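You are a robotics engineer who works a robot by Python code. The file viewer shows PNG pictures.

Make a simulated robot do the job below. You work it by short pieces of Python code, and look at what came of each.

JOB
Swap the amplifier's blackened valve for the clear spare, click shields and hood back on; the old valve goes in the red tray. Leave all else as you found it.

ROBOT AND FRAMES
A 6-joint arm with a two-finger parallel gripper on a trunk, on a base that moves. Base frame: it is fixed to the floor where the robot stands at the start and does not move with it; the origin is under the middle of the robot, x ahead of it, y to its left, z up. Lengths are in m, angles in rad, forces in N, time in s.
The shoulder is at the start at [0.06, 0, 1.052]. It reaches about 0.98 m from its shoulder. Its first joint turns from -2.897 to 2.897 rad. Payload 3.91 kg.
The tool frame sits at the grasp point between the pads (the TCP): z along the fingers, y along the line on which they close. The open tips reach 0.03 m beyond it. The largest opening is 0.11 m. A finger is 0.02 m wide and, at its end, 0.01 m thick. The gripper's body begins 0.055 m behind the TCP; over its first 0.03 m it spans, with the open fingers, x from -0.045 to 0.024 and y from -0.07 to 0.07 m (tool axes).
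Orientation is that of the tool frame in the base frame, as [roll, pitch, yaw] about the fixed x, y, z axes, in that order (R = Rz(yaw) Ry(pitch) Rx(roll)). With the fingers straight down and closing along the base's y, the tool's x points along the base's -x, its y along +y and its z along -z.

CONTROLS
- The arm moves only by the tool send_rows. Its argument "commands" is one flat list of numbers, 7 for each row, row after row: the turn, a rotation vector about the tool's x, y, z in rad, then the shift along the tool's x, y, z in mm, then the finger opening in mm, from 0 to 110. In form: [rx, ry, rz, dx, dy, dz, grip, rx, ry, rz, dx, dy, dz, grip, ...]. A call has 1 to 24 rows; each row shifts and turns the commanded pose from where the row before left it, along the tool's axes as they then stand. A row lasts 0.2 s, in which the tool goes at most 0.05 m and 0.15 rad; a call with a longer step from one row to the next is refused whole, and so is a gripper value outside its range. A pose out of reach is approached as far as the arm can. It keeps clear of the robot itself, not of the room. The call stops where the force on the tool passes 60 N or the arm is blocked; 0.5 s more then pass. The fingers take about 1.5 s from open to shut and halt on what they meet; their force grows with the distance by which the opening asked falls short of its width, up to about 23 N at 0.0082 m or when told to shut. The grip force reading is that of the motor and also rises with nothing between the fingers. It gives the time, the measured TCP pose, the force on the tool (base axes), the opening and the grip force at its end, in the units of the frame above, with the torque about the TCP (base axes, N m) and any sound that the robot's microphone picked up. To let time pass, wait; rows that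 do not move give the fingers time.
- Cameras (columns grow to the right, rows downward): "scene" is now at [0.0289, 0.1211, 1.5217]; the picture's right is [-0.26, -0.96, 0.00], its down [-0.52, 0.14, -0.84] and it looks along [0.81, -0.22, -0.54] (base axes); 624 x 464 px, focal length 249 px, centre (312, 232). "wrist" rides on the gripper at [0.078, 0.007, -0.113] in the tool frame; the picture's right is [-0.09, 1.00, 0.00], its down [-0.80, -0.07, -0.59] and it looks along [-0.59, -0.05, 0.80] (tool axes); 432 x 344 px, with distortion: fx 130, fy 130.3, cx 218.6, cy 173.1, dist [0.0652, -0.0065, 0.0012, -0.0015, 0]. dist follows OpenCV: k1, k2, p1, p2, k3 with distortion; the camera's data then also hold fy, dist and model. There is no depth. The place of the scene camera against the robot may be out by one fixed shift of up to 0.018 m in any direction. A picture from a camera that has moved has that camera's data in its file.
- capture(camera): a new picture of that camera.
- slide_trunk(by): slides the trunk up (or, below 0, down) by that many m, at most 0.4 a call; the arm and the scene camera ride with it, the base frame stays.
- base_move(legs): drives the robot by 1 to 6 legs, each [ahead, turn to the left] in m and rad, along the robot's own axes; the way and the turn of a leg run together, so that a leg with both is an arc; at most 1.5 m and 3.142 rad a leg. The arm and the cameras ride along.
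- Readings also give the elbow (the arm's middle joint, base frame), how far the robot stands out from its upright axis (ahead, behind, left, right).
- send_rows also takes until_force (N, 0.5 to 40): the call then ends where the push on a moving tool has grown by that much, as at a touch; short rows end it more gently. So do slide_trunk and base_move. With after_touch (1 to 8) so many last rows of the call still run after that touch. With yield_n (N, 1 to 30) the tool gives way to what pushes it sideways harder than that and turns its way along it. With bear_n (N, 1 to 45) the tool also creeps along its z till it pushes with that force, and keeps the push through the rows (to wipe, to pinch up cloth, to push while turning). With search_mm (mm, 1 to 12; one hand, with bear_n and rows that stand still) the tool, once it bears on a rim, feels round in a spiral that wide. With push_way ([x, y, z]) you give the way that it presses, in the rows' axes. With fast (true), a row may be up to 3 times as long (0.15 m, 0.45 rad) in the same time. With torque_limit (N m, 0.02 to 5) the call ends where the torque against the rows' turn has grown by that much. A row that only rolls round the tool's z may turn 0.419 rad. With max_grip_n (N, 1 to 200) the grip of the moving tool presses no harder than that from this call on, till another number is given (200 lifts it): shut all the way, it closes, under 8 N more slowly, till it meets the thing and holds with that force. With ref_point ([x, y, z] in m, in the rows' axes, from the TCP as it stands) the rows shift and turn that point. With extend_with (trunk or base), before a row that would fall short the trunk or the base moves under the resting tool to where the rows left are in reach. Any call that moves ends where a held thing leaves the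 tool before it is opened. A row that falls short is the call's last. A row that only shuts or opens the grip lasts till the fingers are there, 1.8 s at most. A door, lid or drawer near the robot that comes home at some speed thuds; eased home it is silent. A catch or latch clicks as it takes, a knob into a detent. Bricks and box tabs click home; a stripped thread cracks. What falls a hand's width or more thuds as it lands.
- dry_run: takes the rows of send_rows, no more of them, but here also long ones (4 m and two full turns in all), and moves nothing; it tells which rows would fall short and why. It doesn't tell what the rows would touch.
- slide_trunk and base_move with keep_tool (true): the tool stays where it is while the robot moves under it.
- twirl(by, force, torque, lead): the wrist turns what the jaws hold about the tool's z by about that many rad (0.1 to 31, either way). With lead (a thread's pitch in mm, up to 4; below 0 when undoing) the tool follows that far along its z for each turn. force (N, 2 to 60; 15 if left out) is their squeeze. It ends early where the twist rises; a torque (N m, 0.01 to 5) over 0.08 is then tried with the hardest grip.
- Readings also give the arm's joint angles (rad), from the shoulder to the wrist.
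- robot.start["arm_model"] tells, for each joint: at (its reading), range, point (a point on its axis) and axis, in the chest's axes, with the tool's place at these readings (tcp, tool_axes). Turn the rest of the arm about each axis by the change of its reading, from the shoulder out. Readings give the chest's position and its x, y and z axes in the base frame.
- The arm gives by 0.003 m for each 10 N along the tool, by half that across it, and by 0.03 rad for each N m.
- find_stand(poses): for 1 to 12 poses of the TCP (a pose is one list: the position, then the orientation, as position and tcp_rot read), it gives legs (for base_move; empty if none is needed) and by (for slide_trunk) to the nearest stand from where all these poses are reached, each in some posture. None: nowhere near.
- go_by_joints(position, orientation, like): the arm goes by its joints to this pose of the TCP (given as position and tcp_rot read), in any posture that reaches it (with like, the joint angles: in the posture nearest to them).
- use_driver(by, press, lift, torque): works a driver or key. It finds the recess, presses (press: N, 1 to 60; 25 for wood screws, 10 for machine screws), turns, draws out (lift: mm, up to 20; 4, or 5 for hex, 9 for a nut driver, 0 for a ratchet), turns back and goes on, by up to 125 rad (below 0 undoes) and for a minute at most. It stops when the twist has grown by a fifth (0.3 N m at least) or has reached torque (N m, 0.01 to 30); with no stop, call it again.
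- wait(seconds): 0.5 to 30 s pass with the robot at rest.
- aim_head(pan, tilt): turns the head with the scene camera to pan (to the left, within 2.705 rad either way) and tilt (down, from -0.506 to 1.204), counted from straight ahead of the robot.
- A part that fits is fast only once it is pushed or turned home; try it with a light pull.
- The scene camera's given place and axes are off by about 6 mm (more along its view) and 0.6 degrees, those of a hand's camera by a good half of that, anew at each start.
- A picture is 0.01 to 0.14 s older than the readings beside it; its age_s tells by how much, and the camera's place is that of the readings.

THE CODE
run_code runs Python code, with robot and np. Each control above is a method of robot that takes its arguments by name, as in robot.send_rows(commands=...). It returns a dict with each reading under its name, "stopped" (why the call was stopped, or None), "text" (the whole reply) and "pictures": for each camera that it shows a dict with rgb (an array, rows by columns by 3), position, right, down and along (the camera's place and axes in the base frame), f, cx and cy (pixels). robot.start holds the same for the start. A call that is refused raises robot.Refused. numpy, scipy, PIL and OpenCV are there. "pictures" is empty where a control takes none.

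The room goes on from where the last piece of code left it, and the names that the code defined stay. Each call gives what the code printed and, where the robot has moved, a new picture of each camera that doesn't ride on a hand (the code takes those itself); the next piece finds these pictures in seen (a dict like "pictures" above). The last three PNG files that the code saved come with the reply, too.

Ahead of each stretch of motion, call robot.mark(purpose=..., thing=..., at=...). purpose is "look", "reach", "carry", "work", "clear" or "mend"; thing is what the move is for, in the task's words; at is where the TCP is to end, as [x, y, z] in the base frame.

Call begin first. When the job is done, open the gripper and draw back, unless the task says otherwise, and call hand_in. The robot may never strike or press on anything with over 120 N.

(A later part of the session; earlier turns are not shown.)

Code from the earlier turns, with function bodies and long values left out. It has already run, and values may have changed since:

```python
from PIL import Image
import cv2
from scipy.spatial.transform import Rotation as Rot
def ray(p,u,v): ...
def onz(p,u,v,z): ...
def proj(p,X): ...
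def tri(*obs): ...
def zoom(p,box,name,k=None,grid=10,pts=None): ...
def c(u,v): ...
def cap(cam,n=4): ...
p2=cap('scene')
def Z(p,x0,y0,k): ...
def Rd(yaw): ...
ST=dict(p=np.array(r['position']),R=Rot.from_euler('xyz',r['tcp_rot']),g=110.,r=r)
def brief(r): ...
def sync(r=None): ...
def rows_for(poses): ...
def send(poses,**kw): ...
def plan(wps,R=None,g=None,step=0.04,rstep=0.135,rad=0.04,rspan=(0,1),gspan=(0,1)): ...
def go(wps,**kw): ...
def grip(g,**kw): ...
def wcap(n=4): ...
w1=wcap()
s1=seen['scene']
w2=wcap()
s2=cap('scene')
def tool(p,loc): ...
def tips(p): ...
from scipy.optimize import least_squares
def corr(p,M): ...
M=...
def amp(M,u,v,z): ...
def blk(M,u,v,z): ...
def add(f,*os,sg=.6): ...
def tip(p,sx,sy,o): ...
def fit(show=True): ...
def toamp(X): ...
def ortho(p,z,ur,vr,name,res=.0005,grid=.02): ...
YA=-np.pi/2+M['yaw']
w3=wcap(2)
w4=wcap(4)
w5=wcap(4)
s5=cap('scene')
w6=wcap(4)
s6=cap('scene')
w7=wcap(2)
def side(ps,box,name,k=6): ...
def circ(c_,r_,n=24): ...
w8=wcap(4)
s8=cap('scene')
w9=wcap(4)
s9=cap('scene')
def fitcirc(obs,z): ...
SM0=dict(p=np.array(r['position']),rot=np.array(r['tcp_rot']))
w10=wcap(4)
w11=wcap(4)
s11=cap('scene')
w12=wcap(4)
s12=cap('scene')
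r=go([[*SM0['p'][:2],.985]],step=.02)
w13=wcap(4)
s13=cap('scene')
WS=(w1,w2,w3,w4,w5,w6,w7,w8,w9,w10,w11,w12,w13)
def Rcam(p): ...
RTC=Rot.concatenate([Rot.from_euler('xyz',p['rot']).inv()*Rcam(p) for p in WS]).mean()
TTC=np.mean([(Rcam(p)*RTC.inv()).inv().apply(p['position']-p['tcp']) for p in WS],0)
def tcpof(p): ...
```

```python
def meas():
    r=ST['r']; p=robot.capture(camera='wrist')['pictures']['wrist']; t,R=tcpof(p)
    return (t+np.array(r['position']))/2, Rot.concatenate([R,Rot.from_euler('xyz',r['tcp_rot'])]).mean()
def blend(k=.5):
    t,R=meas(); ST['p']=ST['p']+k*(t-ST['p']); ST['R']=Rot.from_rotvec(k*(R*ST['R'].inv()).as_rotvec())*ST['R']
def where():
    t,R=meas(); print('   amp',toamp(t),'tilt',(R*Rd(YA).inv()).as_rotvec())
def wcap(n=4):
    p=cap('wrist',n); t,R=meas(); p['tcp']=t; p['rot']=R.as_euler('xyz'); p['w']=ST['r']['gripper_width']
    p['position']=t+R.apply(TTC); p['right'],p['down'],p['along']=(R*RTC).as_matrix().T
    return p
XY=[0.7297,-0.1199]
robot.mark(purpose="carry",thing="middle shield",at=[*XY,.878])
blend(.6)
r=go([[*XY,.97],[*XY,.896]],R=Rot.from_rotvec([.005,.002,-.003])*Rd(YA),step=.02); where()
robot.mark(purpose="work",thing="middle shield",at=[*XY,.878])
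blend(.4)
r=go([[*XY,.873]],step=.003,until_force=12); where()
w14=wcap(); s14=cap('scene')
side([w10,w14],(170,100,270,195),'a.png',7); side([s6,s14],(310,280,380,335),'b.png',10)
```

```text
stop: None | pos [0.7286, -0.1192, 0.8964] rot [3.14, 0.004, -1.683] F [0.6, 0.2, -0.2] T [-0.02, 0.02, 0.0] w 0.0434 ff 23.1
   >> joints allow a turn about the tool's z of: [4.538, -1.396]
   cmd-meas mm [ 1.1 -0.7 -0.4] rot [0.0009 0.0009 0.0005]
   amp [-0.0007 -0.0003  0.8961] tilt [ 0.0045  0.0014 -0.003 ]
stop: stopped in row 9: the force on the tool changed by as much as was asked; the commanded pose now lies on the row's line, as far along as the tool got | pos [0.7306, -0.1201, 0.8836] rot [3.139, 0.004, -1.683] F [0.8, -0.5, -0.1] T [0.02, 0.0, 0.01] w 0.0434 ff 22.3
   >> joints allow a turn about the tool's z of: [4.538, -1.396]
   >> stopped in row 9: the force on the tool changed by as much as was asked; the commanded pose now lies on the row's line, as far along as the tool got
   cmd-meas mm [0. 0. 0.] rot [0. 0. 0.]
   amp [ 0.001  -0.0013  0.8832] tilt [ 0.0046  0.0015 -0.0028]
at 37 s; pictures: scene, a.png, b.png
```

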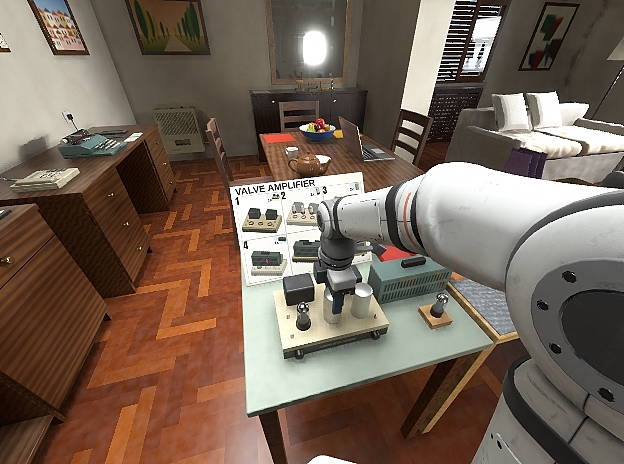

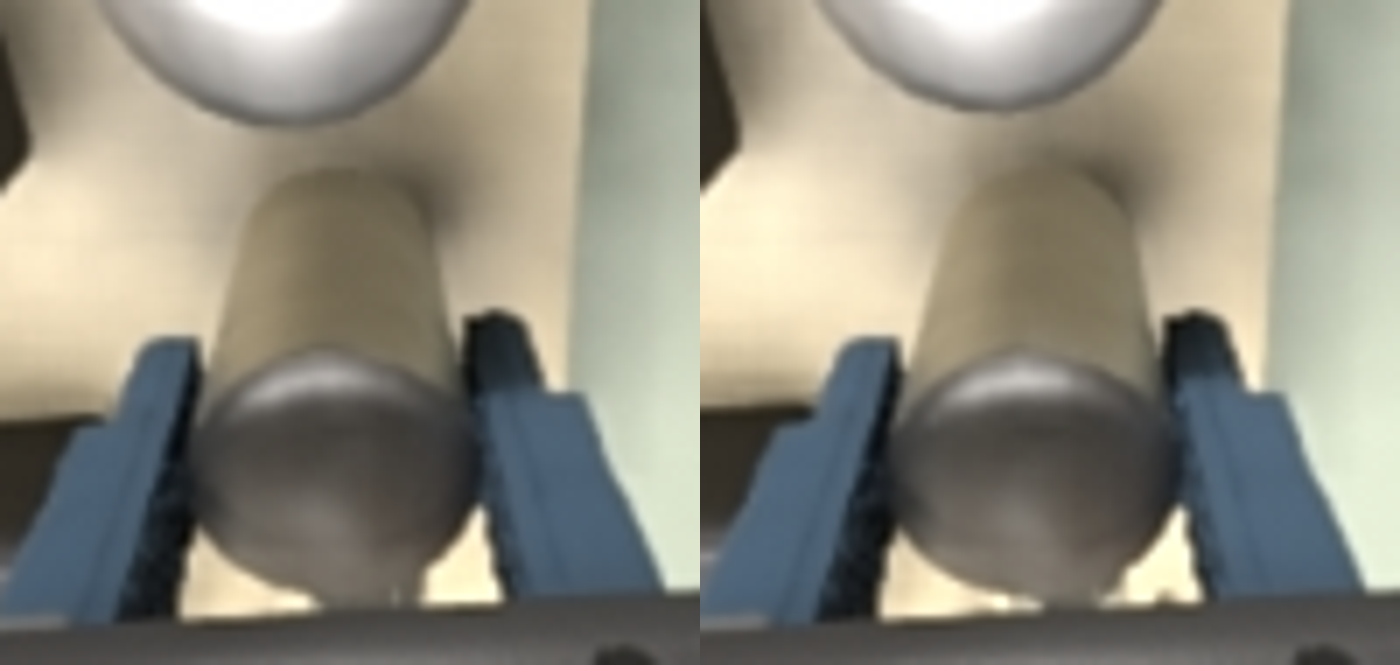

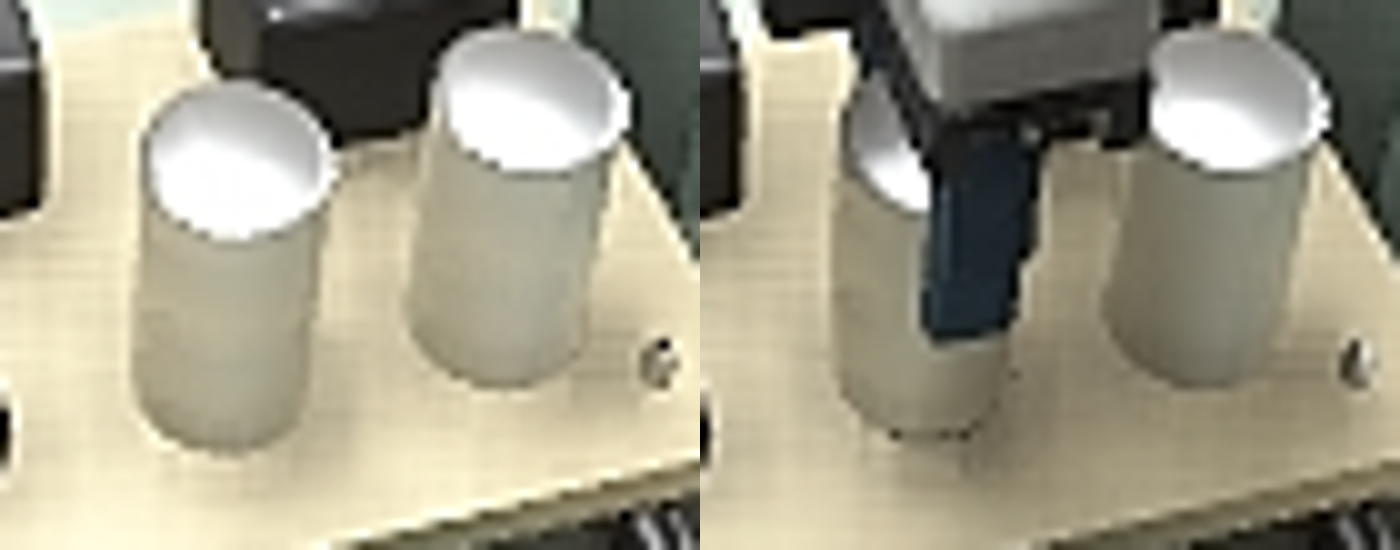

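```python
side([w10,w14],(90,0,290,195),'a.png',4)
def enh(p,box,k):
    a=p['rgb'][box[1]:box[3],box[0]:box[2]].astype(np.float32)
    a=cv2.resize(a,None,fx=k,fy=k,interpolation=cv2.INTER_CUBIC)
    g=a.mean(2); gx=cv2.Sobel(cv2.GaussianBlur(g,(0,0),k/3),cv2.CV_32F,1,0);gy=cv2.Sobel(cv2.GaussianBlur(g,(0,0),k/3),cv2.CV_32F,0,1)
    m=np.clip(np.hypot(gx,gy)*k*1.5,0,255)
    return np.vstack([np.clip((a-70)*2,0,255),np.repeat(m[...,None],3,2)]).astype(np.uint8)
Image.fromarray(np.hstack([enh(p,(196,114,240,158),10) for p in (w10,w11,w14)])).save('b.png')
zoom(w13,(190,95,245,160),'c.png',k=14)
```

```text
at 37 s; pictures: a.png, b.png, c.png
```

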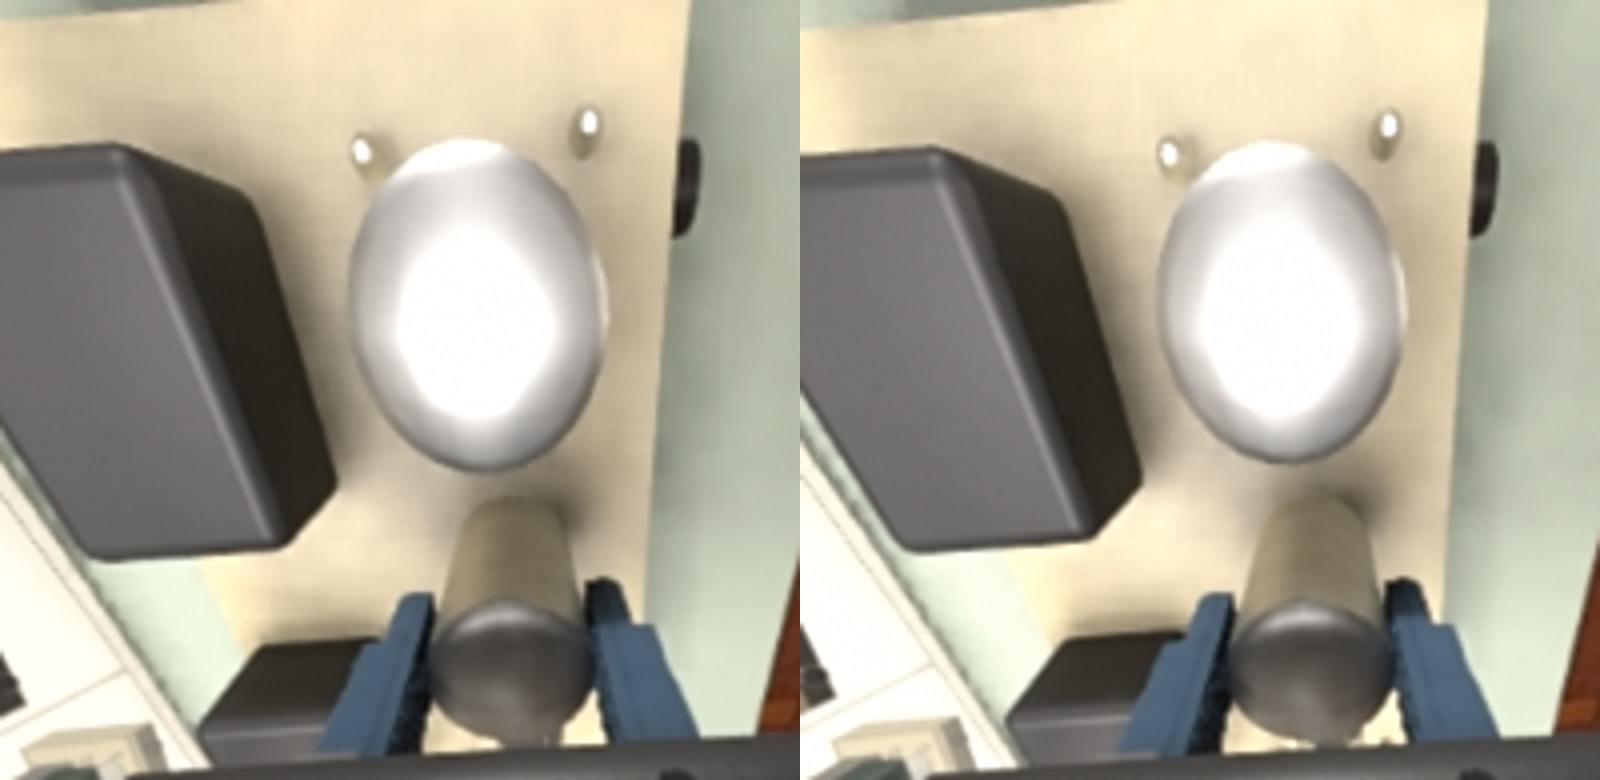

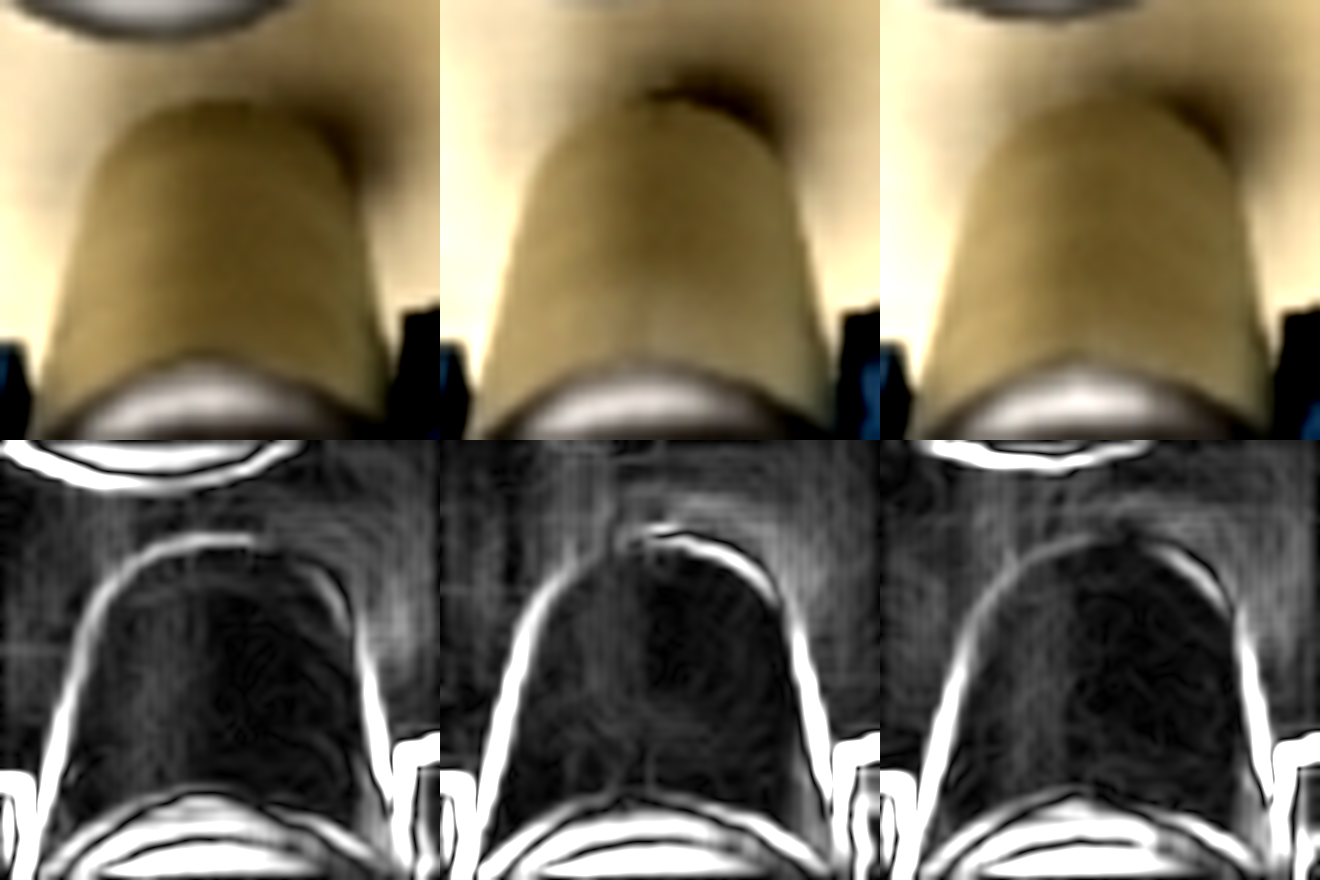

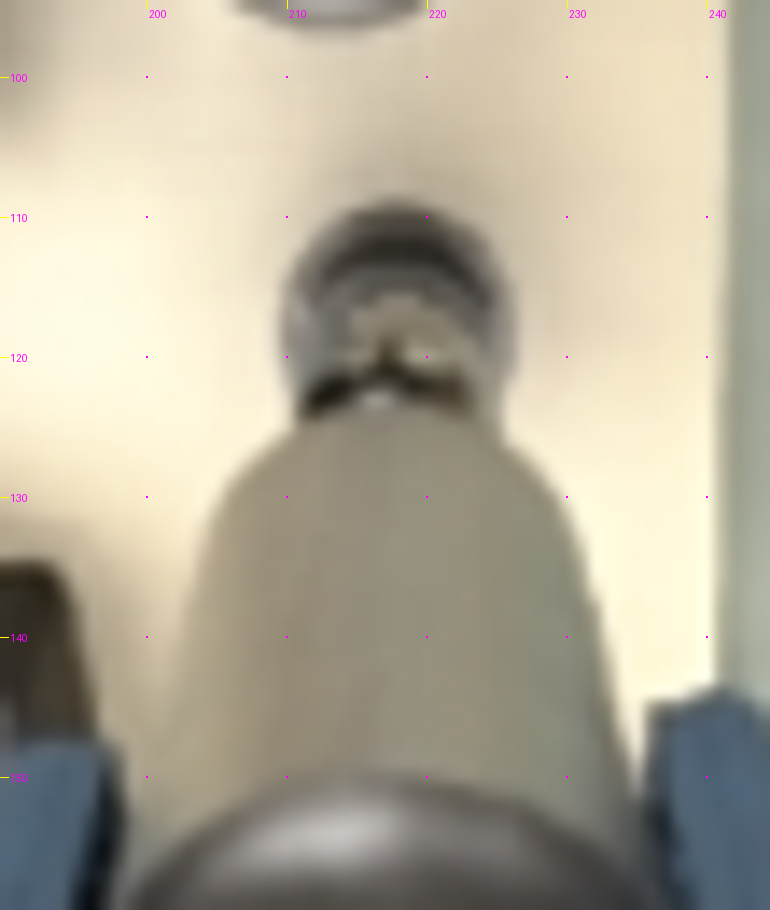

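```python
from scipy.ndimage import map_coordinates, gaussian_filter1d
def profile(p,uv,n,rng):
    t=np.arange(-rng-1.5,rng+1.51,.1); xs=uv[0]+t*n[0]; ys=uv[1]+t*n[1]
    a=cv2.remap(p['rgb'].astype(np.float32),xs[None].astype(np.float32),ys[None].astype(np.float32),cv2.INTER_CUBIC)[0]
    return t[15:-15],gaussian_filter1d(a,6,axis=0,order=1)[15:-15]*10
def edge(p,uv,n,rng=2,ref=None):
    t,g=profile(p,uv,n,rng); m=np.linalg.norm(g,axis=1) if ref is None else g@ref/np.linalg.norm(ref)
    i=int(np.argmax(m))
    if i in(0,len(t)-1) or m[i]<5: return None
    return uv+t[i]*n,g[i]
def mkedges(p,lines,sp=3):
    q=corr(p,M);E=[]
    for z,pl in lines:
        pl=np.array(pl,float)
        for a,b in zip(pl[:-1],pl[1:]):
            L=np.linalg.norm(b-a);d=(b-a)/L;n=np.array([-d[1],d[0]])
            for s_ in np.arange(min(sp/2,L/2),L,sp):
                e=edge(p,a+d*s_,n)
                if e is None: continue
                X=onz(q,*e[0],z);E.append((X,onz(q,*(e[0]+d),z)-X,e[1]))
    return E
def posed(p,t,R):
    q=dict(p);q['tcp']=t;q['rot']=R.as_euler('xyz');q['position']=t+R.apply(TTC); q['right'],q['down'],q['along']=(R*RTC).as_matrix().T; return q
def locate(p,E,sp=.002,sr=.001,vmax=183):
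    t0=p['tcp'];R0=Rot.from_euler('xyz',p['rot']);x=np.zeros(6)
    X=np.array([e[0] for e in E]);Tn=np.array([e[1] for e in E])
    mk=lambda x:posed(p,t0+x[:3],Rot.from_rotvec(x[3:])*R0)
    for it in range(2):
        q=corr(mk(x),M);uv=proj(q,X);d=proj(q,X+Tn)-uv;d/=np.linalg.norm(d,axis=1)[:,None];N=np.stack([-d[:,1],d[:,0]],1)
        I=[];U=[]
        for i,e in enumerate(E):
            if not 3<uv[i,1]<vmax: continue
            f=edge(p,uv[i],N[i],2.5,e[2])
            if f is not None:I.append(i);U.append(f[0])
        U=np.array(U)
        o=least_squares(lambda x:np.r_[((proj(corr(mk(x),M),X[I])-U)*N[I]).sum(1)/.25,x[:3]/sp,x[3:]/sr],x,x_scale=1e-3,loss='soft_l1');x=o.x
    print('   located n',len(I),'rms px %.2f'%(np.sqrt(np.mean(o.fun[:-6]**2))*.25),'d mm',x[:3]*1e3,'sd',np.sqrt(np.diag(np.linalg.inv(o.jac.T@o.jac)))[:3]*1e3)
    return mk(x)
def avgp(p):
    t,R=tcpof(p); return posed(p,(t+p['tcp'])/2,Rot.concatenate([R,Rot.from_euler('xyz',p['rot'])]).mean())
w10=avgp(w10)
f=lambda l:[(90+u/4-.5,v/4-.5) for u,v in l]
zd=M['zd']
DECK=mkedges(w10,[(zd,f([(689,20),(681,130)])),(zd,f([(670,250),(655,450),(646,590)])),(zd,f([(262,222),(332,470)])),(zd,f([(268,645),(365,640)])),(zd,f([(204,575),(238,645)])),(.855,f([(110,561),(190,555),(275,548)])),(.855,f([(5,435),(85,548)]))])
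RS=mkedges(w10,[(.878,f([(352,260),(349,310),(358,365),(385,420),(420,455),(455,469),(490,472),(525,463),(560,438),(590,395)]))])
for p in (w10,avgp(w11),w14,avgp(w12),avgp(w13)):
    q=locate(p,DECK+RS); print(toamp(q['tcp']),'bottom',toamp(tool(q,[0,0,.081])))
```

```text
located n 122 rms px 0.01 d mm [ 0.0037  0.0049 -0.0038] sd [0.0696 0.0484 0.0876]
[ 0.0004 -0.0012  0.8784] bottom [ 0.0001 -0.0007  0.7974]
   located n 123 rms px 0.25 d mm [-0.6452  0.5478 -0.2062] sd [0.0892 0.0615 0.1134]
[ 0.0004 -0.0012  0.8938] bottom [ 0.0002 -0.0009  0.8128]
   located n 119 rms px 0.13 d mm [-0.0578  0.5257  0.1246] sd [0.0786 0.0534 0.1019]
[ 0.0009 -0.0008  0.8833] bottom [ 0.0007 -0.0004  0.8023]
   located n 122 rms px 0.29 d mm [-0.194  -0.6052 -0.0877] sd [0.148  0.1115 0.2149]
[-0.0002  0.0002  0.9456] bottom [-0.0003  0.0006  0.8646]
   located n 122 rms px 0.31 d mm [0.28   0.3787 1.1076] sd [0.2332 0.1554 0.3086]
[-0.0005  0.0001  0.985 ] bottom [-0.0006  0.0005  0.904 ]
at 37 s; pictures: none, as the robot has not moved
```

```python
w12l=locate(avgp(w12),DECK+RS);w13l=locate(avgp(w13),DECK+RS);w14l=locate(w14,DECK+RS)
def ringpts(p,c_,r_,angs,rng=1.5):
    q=corr(p,M);out=[]
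    for a in angs:
        X=amp(M,c_[0]+r_*np.cos(a),c_[1]+r_*np.sin(a),c_[2]);X2=amp(M,c_[0]+r_*np.cos(a+.01),c_[1]+r_*np.sin(a+.01),c_[2])
        uv=proj(q,X)[0];d=proj(q,X2)[0]-uv;d/=np.linalg.norm(d)
        e=edge(p,uv,np.array([-d[1],d[0]]),rng)
        if e is not None: out.append((p,*e[0]))
    return out
for p in (w12l,w13l):
    o=ringpts(p,(0,0,.799),.019,np.linspace(-np.pi,0,25)); print(len(o),fitcirc(o,.799))
for v in (0,.072):
    o=ringpts(s13,(0,v,.799),.019,np.linspace(1.2,4.4,25)); print(len(o),fitcirc(o,.799))
w9l=locate(avgp(w9),DECK+RS)
for v,a in ((0,np.linspace(0,2*np.pi,40)),(-.0725,np.linspace(-.5,np.pi,30))):
    o=ringpts(w9l,(0,v,.878),.022,a); print(len(o),fitcirc(o,.878))
```

```text
located n 122 rms px 0.29 d mm [-0.194  -0.6052 -0.0877] sd [0.148  0.1115 0.2149]
   located n 122 rms px 0.31 d mm [0.28   0.3787 1.1076] sd [0.2332 0.1554 0.3086]
   located n 119 rms px 0.13 d mm [-0.0578  0.5257  0.1246] sd [0.0786 0.0534 0.1019]
24 (array([-0.0004, -0.0003,  0.0185]), np.float64(0.0005546548459428695))
25 (array([-0.0001, -0.0008,  0.0179]), np.float64(0.001812155643185126))
25 (array([-0.0021,  0.0008,  0.0182]), np.float64(0.0005021787598052524))
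25 (array([-0.002 ,  0.0727,  0.0184]), np.float64(0.0005292366622960537))
   located n 122 rms px 0.22 d mm [-0.3978 -0.1701  0.023 ] sd [0.14   0.1034 0.1902]
30 (array([-0.0003, -0.0002,  0.0223]), np.float64(0.001108264734016276))
28 (array([-0.0006, -0.0728,  0.0223]), np.float64(0.00045518577263306895))
at 37 s; pictures: none, as the robot has not moved
```

```python
def damp(du,dv,dz=0): return amp(M,du,dv,dz)-amp(M,0,0,0)
ST['p']=w14l['tcp'].copy()
robot.mark(purpose="work",thing="middle shield",at=[*XY,.878])
a=ST['p']+damp(-.001,.0003,0)
poses=[(a,ST['R'],0)]+[(a-[0,0,.0015*i],ST['R'],0) for i in range(1,8)]
r=send(poses,until_force=16); where()
w15=locate(wcap(),DECK+RS); print(toamp(w15['tcp']),'bottom',toamp(tool(w15,[0,0,.081])))
s15=cap('scene');side([s6,s15],(310,280,380,335),'b.png',10)
```

```text
stop: None | pos [0.7293, -0.1187, 0.8791] rot [3.141, 0.003, -1.681] F [-2.3, -1.8, 13.6] T [-0.01, 0.0, 0.03] w 0.0434 ff 22.9
   >> joints allow a turn about the tool's z of: [4.538, -1.396]
   >> heard: snap
   cmd-meas mm [ 0.0342 -0.6691 -6.2897] rot [ 0.0012  0.0019 -0.002 ]
   amp [-0.0006 -0.0001  0.8783] tilt [ 0.003  -0.0004 -0.0021]
   located n 116 rms px 0.14 d mm [-0.2097 -0.652  -0.0979] sd [0.0821 0.0554 0.1107]
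[-0.0008 -0.0008  0.8782] bottom [-0.0007 -0.0005  0.7972]
at 39 s; pictures: scene, b.png
```

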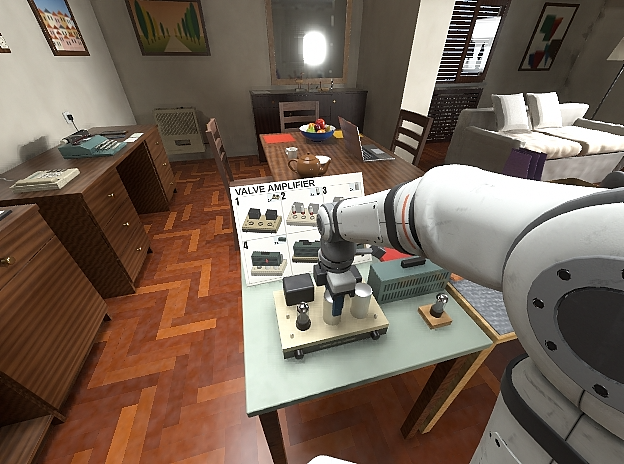

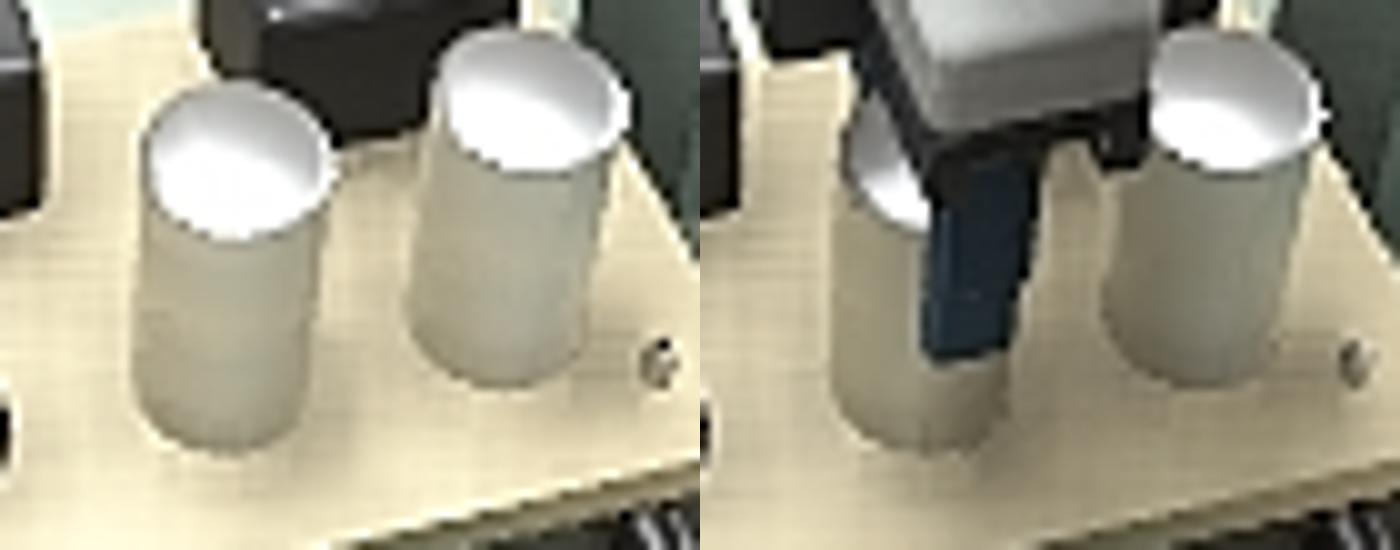

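```python
a=ST['p'].copy()
r=send([(a+[0,0,z],ST['R'],0) for z in (.002,.004,.0052,.0052,.0052)]); where()
w16=locate(wcap(),DECK+RS); print(toamp(w16['tcp']))
```

```text
stop: None | pos [0.7293, -0.1187, 0.8791] rot [3.141, 0.003, -1.681] F [-1.9, -2.9, 0.3] T [-0.02, -0.09, 0.04] w 0.0434 ff 22.8
   >> mean force: [-1.89, -3.02, 0.66]
   >> joints allow a turn about the tool's z of: [4.538, -1.396]
   cmd-meas mm [ 0.0342 -0.6691 -1.0897] rot [ 0.0012  0.0019 -0.002 ]
   amp [-0.0006 -0.0001  0.8783] tilt [ 0.003  -0.0004 -0.0019]
   located n 112 rms px 0.13 d mm [-0.2674 -0.6233 -0.1714] sd [0.0784 0.0549 0.1161]
[-0.0008 -0.0007  0.8781]
at 40 s; pictures: scene
```

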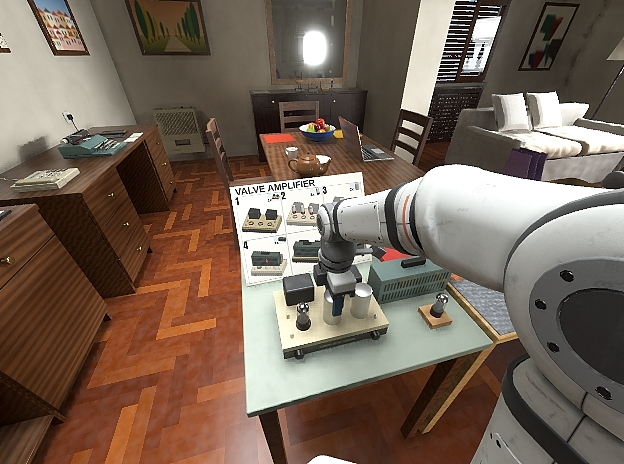

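```python
a=ST['p']+[-.0002,-.0004,.001]
r=send([(a,ST['R'],0)]*3); where()
w16=locate(wcap(),DECK+RS); print(toamp(w16['tcp']))
```

```text
stop: None | pos [0.7293, -0.1187, 0.8791] rot [3.141, 0.003, -1.681] F [-0.8, -1.7, -1.7] T [0.02, -0.08, -0.02] w 0.0434 ff 22.8
   >> mean force: [-1.87, -2.52, -1.9]
   >> joints allow a turn about the tool's z of: [4.538, -1.396]
   cmd-meas mm [-0.1658 -1.0691 -0.0897] rot [ 0.0012  0.0019 -0.002 ]
   amp [-0.0006 -0.0001  0.8783] tilt [ 0.003  -0.0003 -0.0019]
   located n 116 rms px 0.13 d mm [-0.259  -0.6302 -0.1437] sd [0.0788 0.0553 0.1085]
[-0.0008 -0.0007  0.8781]
at 41 s; pictures: scene
```

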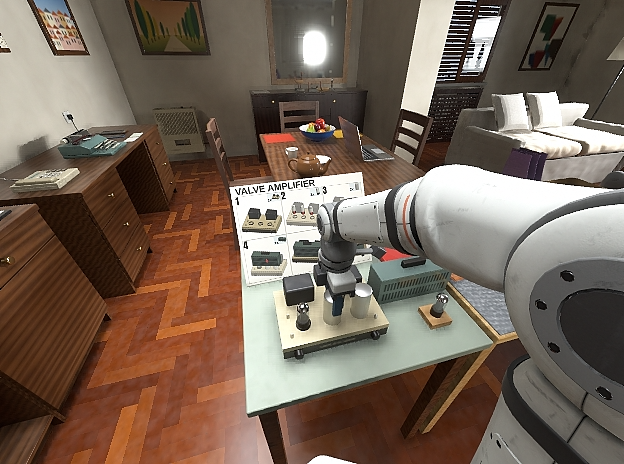

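```python
robot.mark(purpose="clear",thing="middle shield",at=[*XY,.925])
r=grip(64)
w17=locate(wcap(),DECK+RS); print(toamp(w17['tcp']))
if 'pop' not in r['text']:
    ST['p']=w17['tcp'].copy()
    SR=amp(M,-.0006,-.0728,.879)
    robot.mark(purpose="reach",thing="right shield",at=list(SR))
    r=go([[*ST['p'][:2],.93],[*SR[:2],.93],SR],R=Rd(YA),rad=.03,step=.025); where()
    w18=wcap(); s18=cap('scene')
    zoom(w18,(130,60,300,195),'a.png',k=7,pts=proj(corr(w18,M),circ([*SR[:2],.878],.0223)));side([s6,s18],(310,280,380,335),'b.png',10)
```

```text
stop: None | pos [0.7279, -0.1199, 0.8782] rot [3.141, 0.003, -1.681] F [-0.5, 0.8, 0.0] T [0.03, 0.0, 0.02] w 0.0642 ff 0.0
   >> mean force: [-0.58, -0.58, -0.87]
   >> joints allow a turn about the tool's z of: [4.538, -1.396]
   cmd-meas mm [1.2342 0.1309 0.8103] rot [ 0.0012  0.0019 -0.002 ]
   located n 115 rms px 0.14 d mm [0.3913 0.3769 0.5784] sd [0.0883 0.0565 0.1135]
[-0.0007 -0.0007  0.8791]
stop: None | pos [0.7216, -0.1916, 0.8801] rot [3.14, 0.003, -1.681] F [0.1, -0.4, 0.3] T [0.02, 0.0, -0.03] w 0.0642 ff 0.1
   >> joints allow a turn about the tool's z of: [4.712, -1.222]
   cmd-meas mm [-0.5893  0.3977 -1.1   ] rot [-0.0032 -0.0013  0.0015]
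   amp [ 0.0004 -0.0731  0.8796] tilt [ 0.004   0.0007 -0.0016]
at 44 s; pictures: scene, a.png, b.png
```

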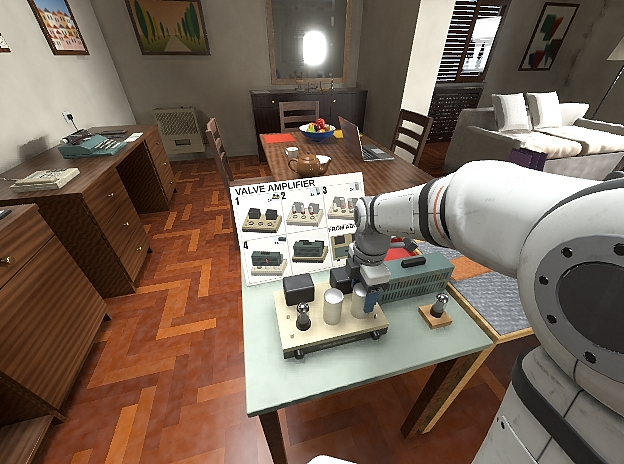

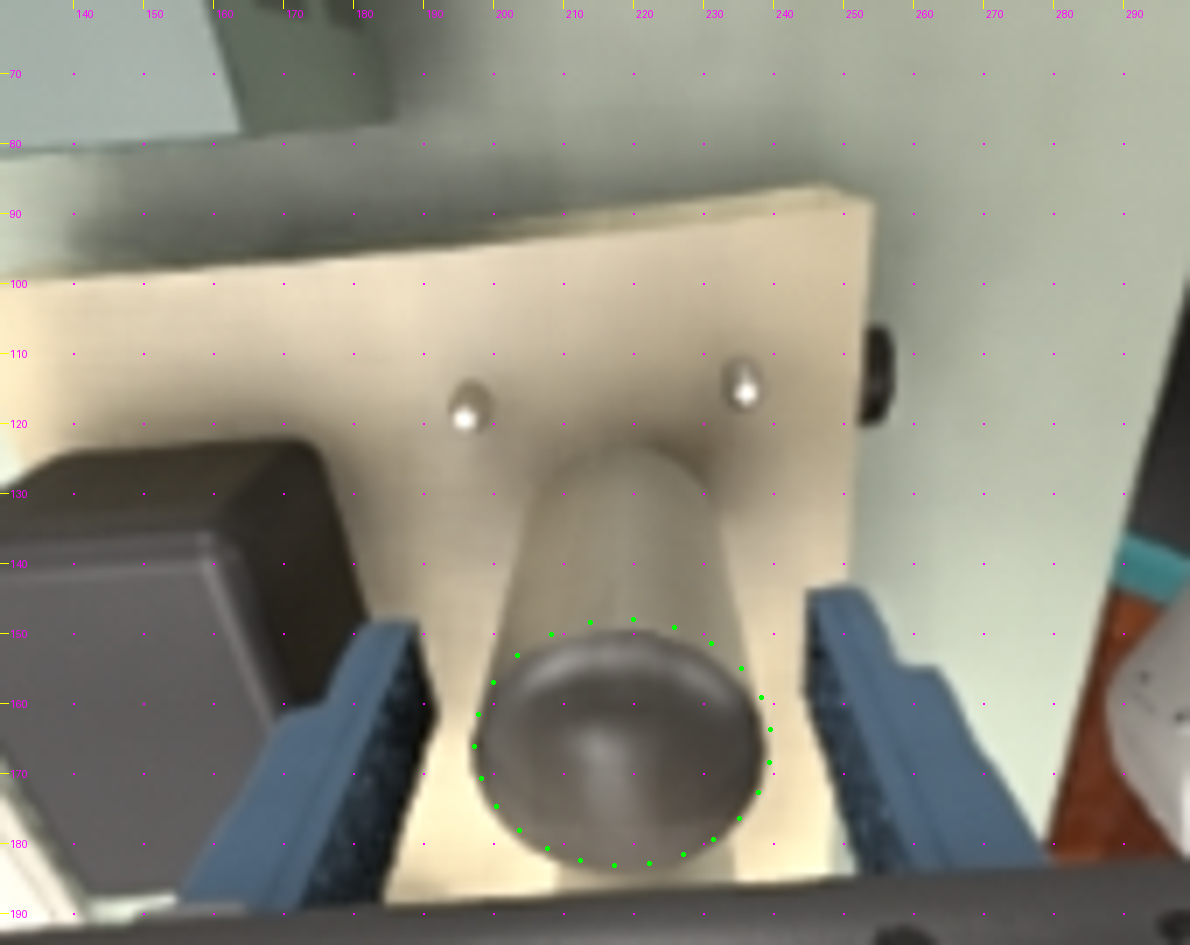

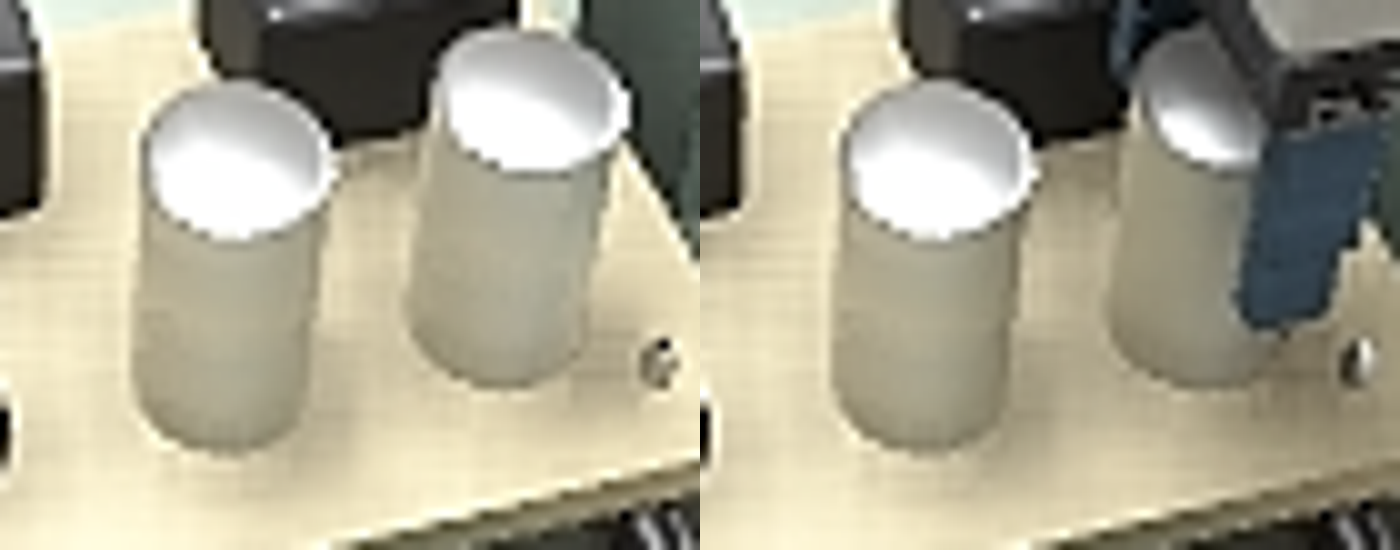

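```python
r=grip(0); where()
w19=wcap()
robot.mark(purpose="work",thing="right shield",at=list(SR+[0,0,.015]))
r=go([ST['p']+[0,0,.015]],step=.003); where()
w20=wcap()
side([w19,w20],(170,100,270,195),'a.png',7)
```

```text
stop: None | pos [0.7212, -0.1908, 0.8817] rot [-3.14, 0.002, -1.676] F [-2.9, -1.0, 2.5] T [-0.02, 0.03, -0.02] w 0.0438 ff 22.2
   >> mean force: [-0.39, 0.0, 0.76]
   >> joints allow a turn about the tool's z of: [4.712, -1.222]
   cmd-meas mm [-0.1893 -0.4023 -2.7   ] rot [-0.0018  0.0018 -0.0035]
   amp [-0.0004 -0.0727  0.8809] tilt [ 0.0014 -0.0026  0.0041]
stop: None | pos [0.7232, -0.1918, 0.8937] rot [-3.136, 0.0, -1.675] F [-0.4, 0.0, 0.0] T [0.01, -0.02, -0.02] w 0.0438 ff 22.7
   >> joints allow a turn about the tool's z of: [4.712, -1.222]
   >> heard: pop
   cmd-meas mm [-2.1893  0.5977  0.3   ] rot [ 0.0006  0.0056 -0.0045]
   amp [ 0.0012 -0.0725  0.8935] tilt [ 0.0013 -0.0061  0.0041]
at 47 s; pictures: scene, a.png
```

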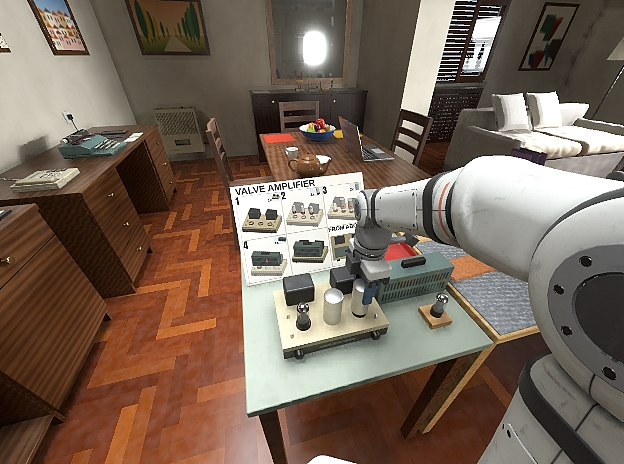

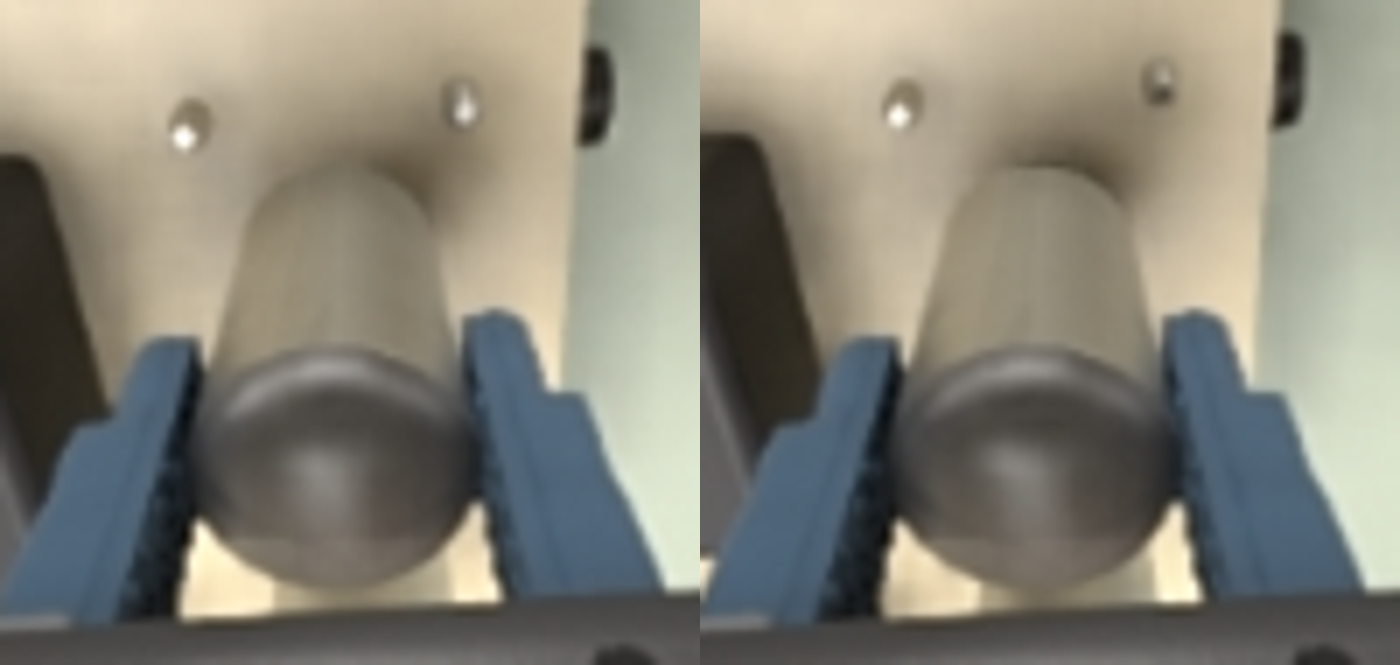

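```python
SP=amp(M,-.102,-.058,.830)
robot.mark(purpose="carry",thing="right shield",at=list(SP))
blend(.4)
r=go([[*SR[:2],.99],[*SP[:2],.99],[*SP[:2],.84]],R=Rd(YA),rad=.028,step=.035); where()
blend(.4)
r=go([[*SP[:2],.825]],step=.002,until_force=2); where()
w21=wcap(); s21=cap('scene')
zoom(w21,(110,60,300,195),'a.png',k=7); zoom(s21,(280,260,420,365),'b.png',k=9)
```

```text
stop: None | pos [0.6211, -0.1642, 0.8398] rot [-3.136, 0.0, -1.675] F [-0.6, 0.3, -0.3] T [0.04, -0.01, 0.02] w 0.0438 ff 22.8
   >> joints allow a turn about the tool's z of: [4.712, -1.222]
   cmd-meas mm [ 0.7196 -1.2704  0.2   ] rot [ 0.0006  0.0056 -0.0045]
   amp [-0.1021 -0.0574  0.8398] tilt [ 0.0006 -0.0052  0.003 ]
stop: stopped in row 8: the force on the tool changed by as much as was asked; the commanded pose now lies on the row's line, as far along as the tool got | pos [0.622, -0.1668, 0.8307] rot [-3.138, 0.0, -1.675] F [1.2, -0.3, 0.8] T [-0.02, 0.04, -0.01] w 0.0438 ff 23.0
   >> joints allow a turn about the tool's z of: [4.712, -1.222]
   >> stopped in row 8: the force on the tool changed by as much as was asked; the commanded pose now lies on the row's line, as far along as the tool got
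   cmd-meas mm [0. 0. 0.] rot [0. 0. 0.]
   amp [-0.102  -0.0593  0.8305] tilt [ 0.0003 -0.0049  0.0042]
at 52 s; pictures: scene, a.png, b.png
```

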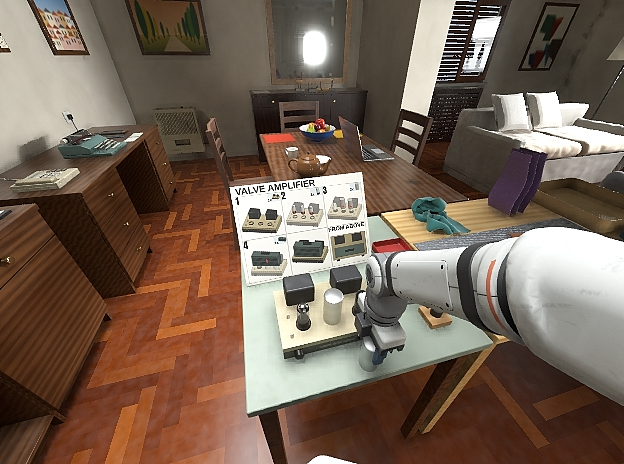

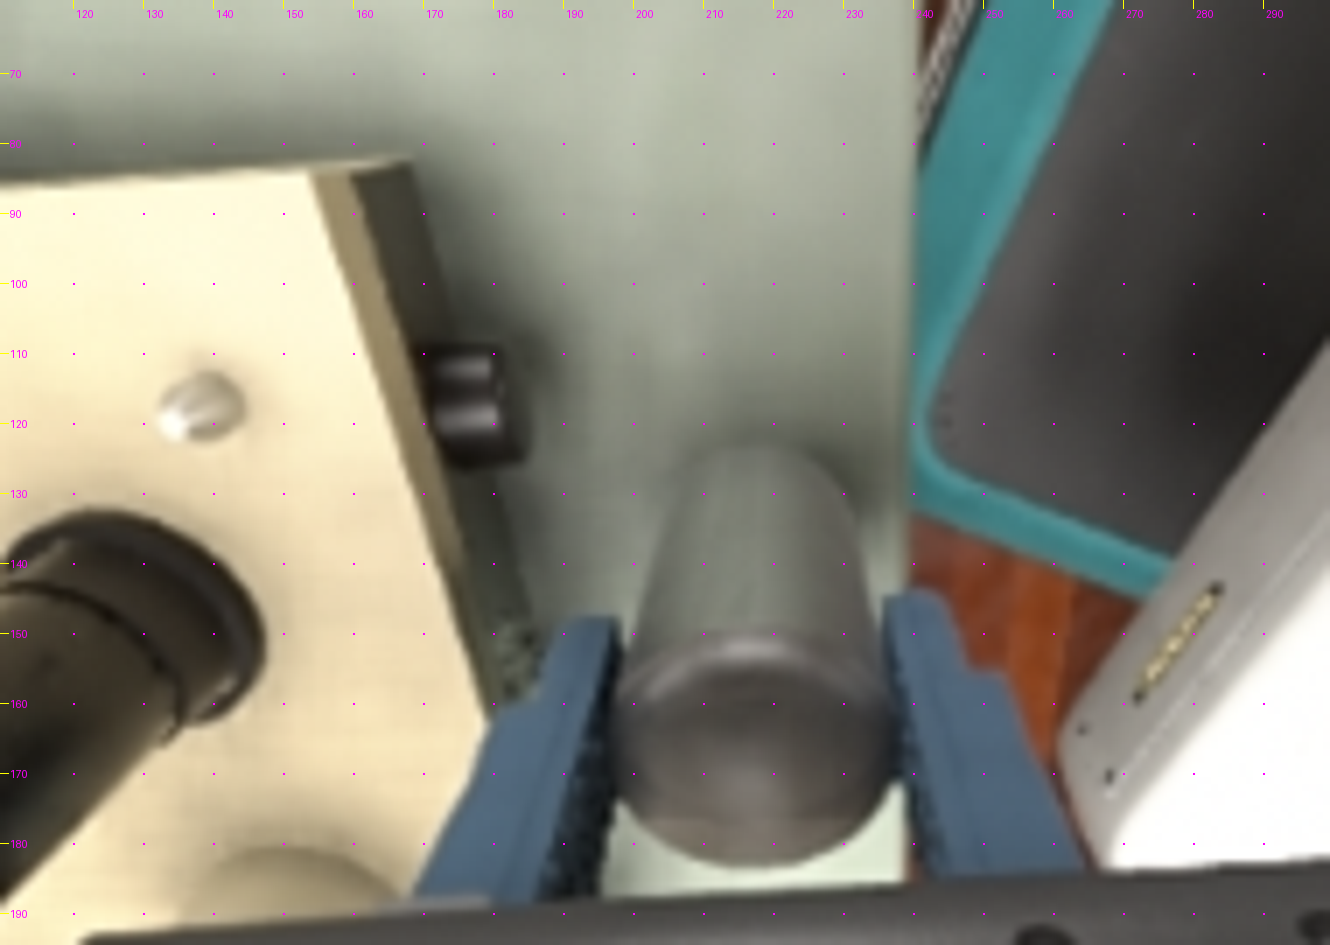

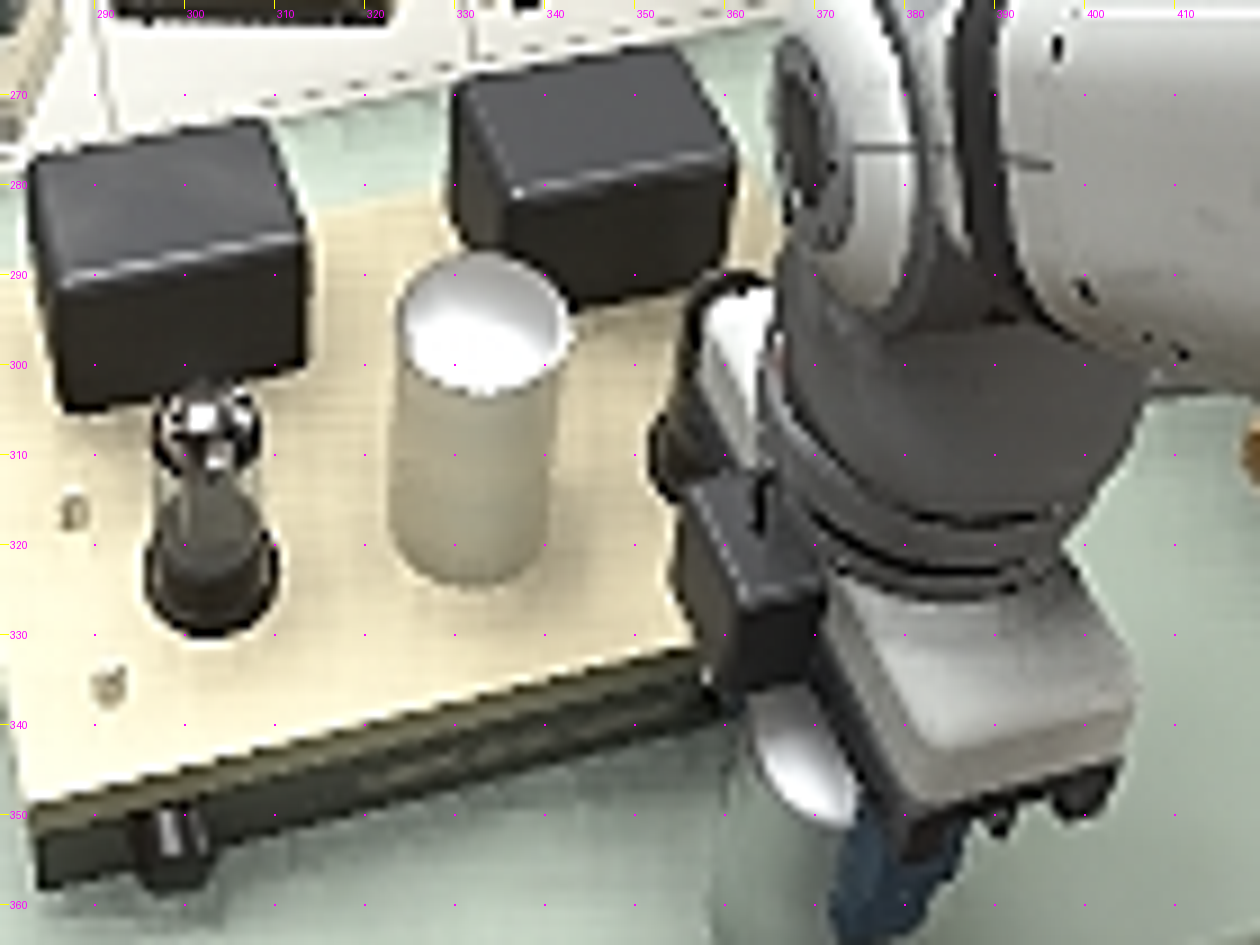

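```python
SP1=dict(p=w21['tcp'].copy(),rot=w21['rot'].copy())
ST['p'],ST['R']=meas()
robot.mark(purpose="clear",thing="right shield",at=[*SP[:2],.92])
r=grip(58)
w22=wcap(); blend(.5)
V=amp(M,-.0004,-.0727,.857)
robot.mark(purpose="reach",thing="blackened valve",at=list(V))
r=go([[*ST['p'][:2],.925],[*V[:2],.925],[*V[:2],.908]],R=Rd(YA),g=50,gspan=(.4,.9),rad=.03,step=.03); where()
w23=wcap(); s23=cap('scene')
zoom(w23,(150,70,320,195),'a.png',k=8); zoom(s23,(280,260,420,380),'b.png',k=9); zoom(w22,(30,100,250,205),'c.png',k=6)
```

```text
stop: None | pos [0.622, -0.1668, 0.8305] rot [-3.138, 0.0, -1.675] F [-0.1, -0.1, 0.3] T [0.03, -0.01, -0.01] w 0.0584 ff 0.0
   >> mean force: [-0.15, -0.15, 0.17]
   >> joints allow a turn about the tool's z of: [4.712, -1.222]
   cmd-meas mm [-0.3688  0.0188 -0.011 ] rot [ 0.0007 -0.0014 -0.0003]
stop: None | pos [0.7209, -0.19, 0.9077] rot [3.141, 0.001, -1.684] F [-1.1, 1.6, -0.5] T [0.02, 0.02, -0.04] w 0.05 ff 0.0
   >> joints allow a turn about the tool's z of: [4.712, -1.222]
   cmd-meas mm [ 0.3204 -1.1246  0.3   ] rot [-0.0011 -0.0005  0.0045]
   amp [ 0.0002 -0.0709  0.9075] tilt [ 0.0022  0.0006 -0.0038]
at 55 s; pictures: scene, a.png, b.png, c.png
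```

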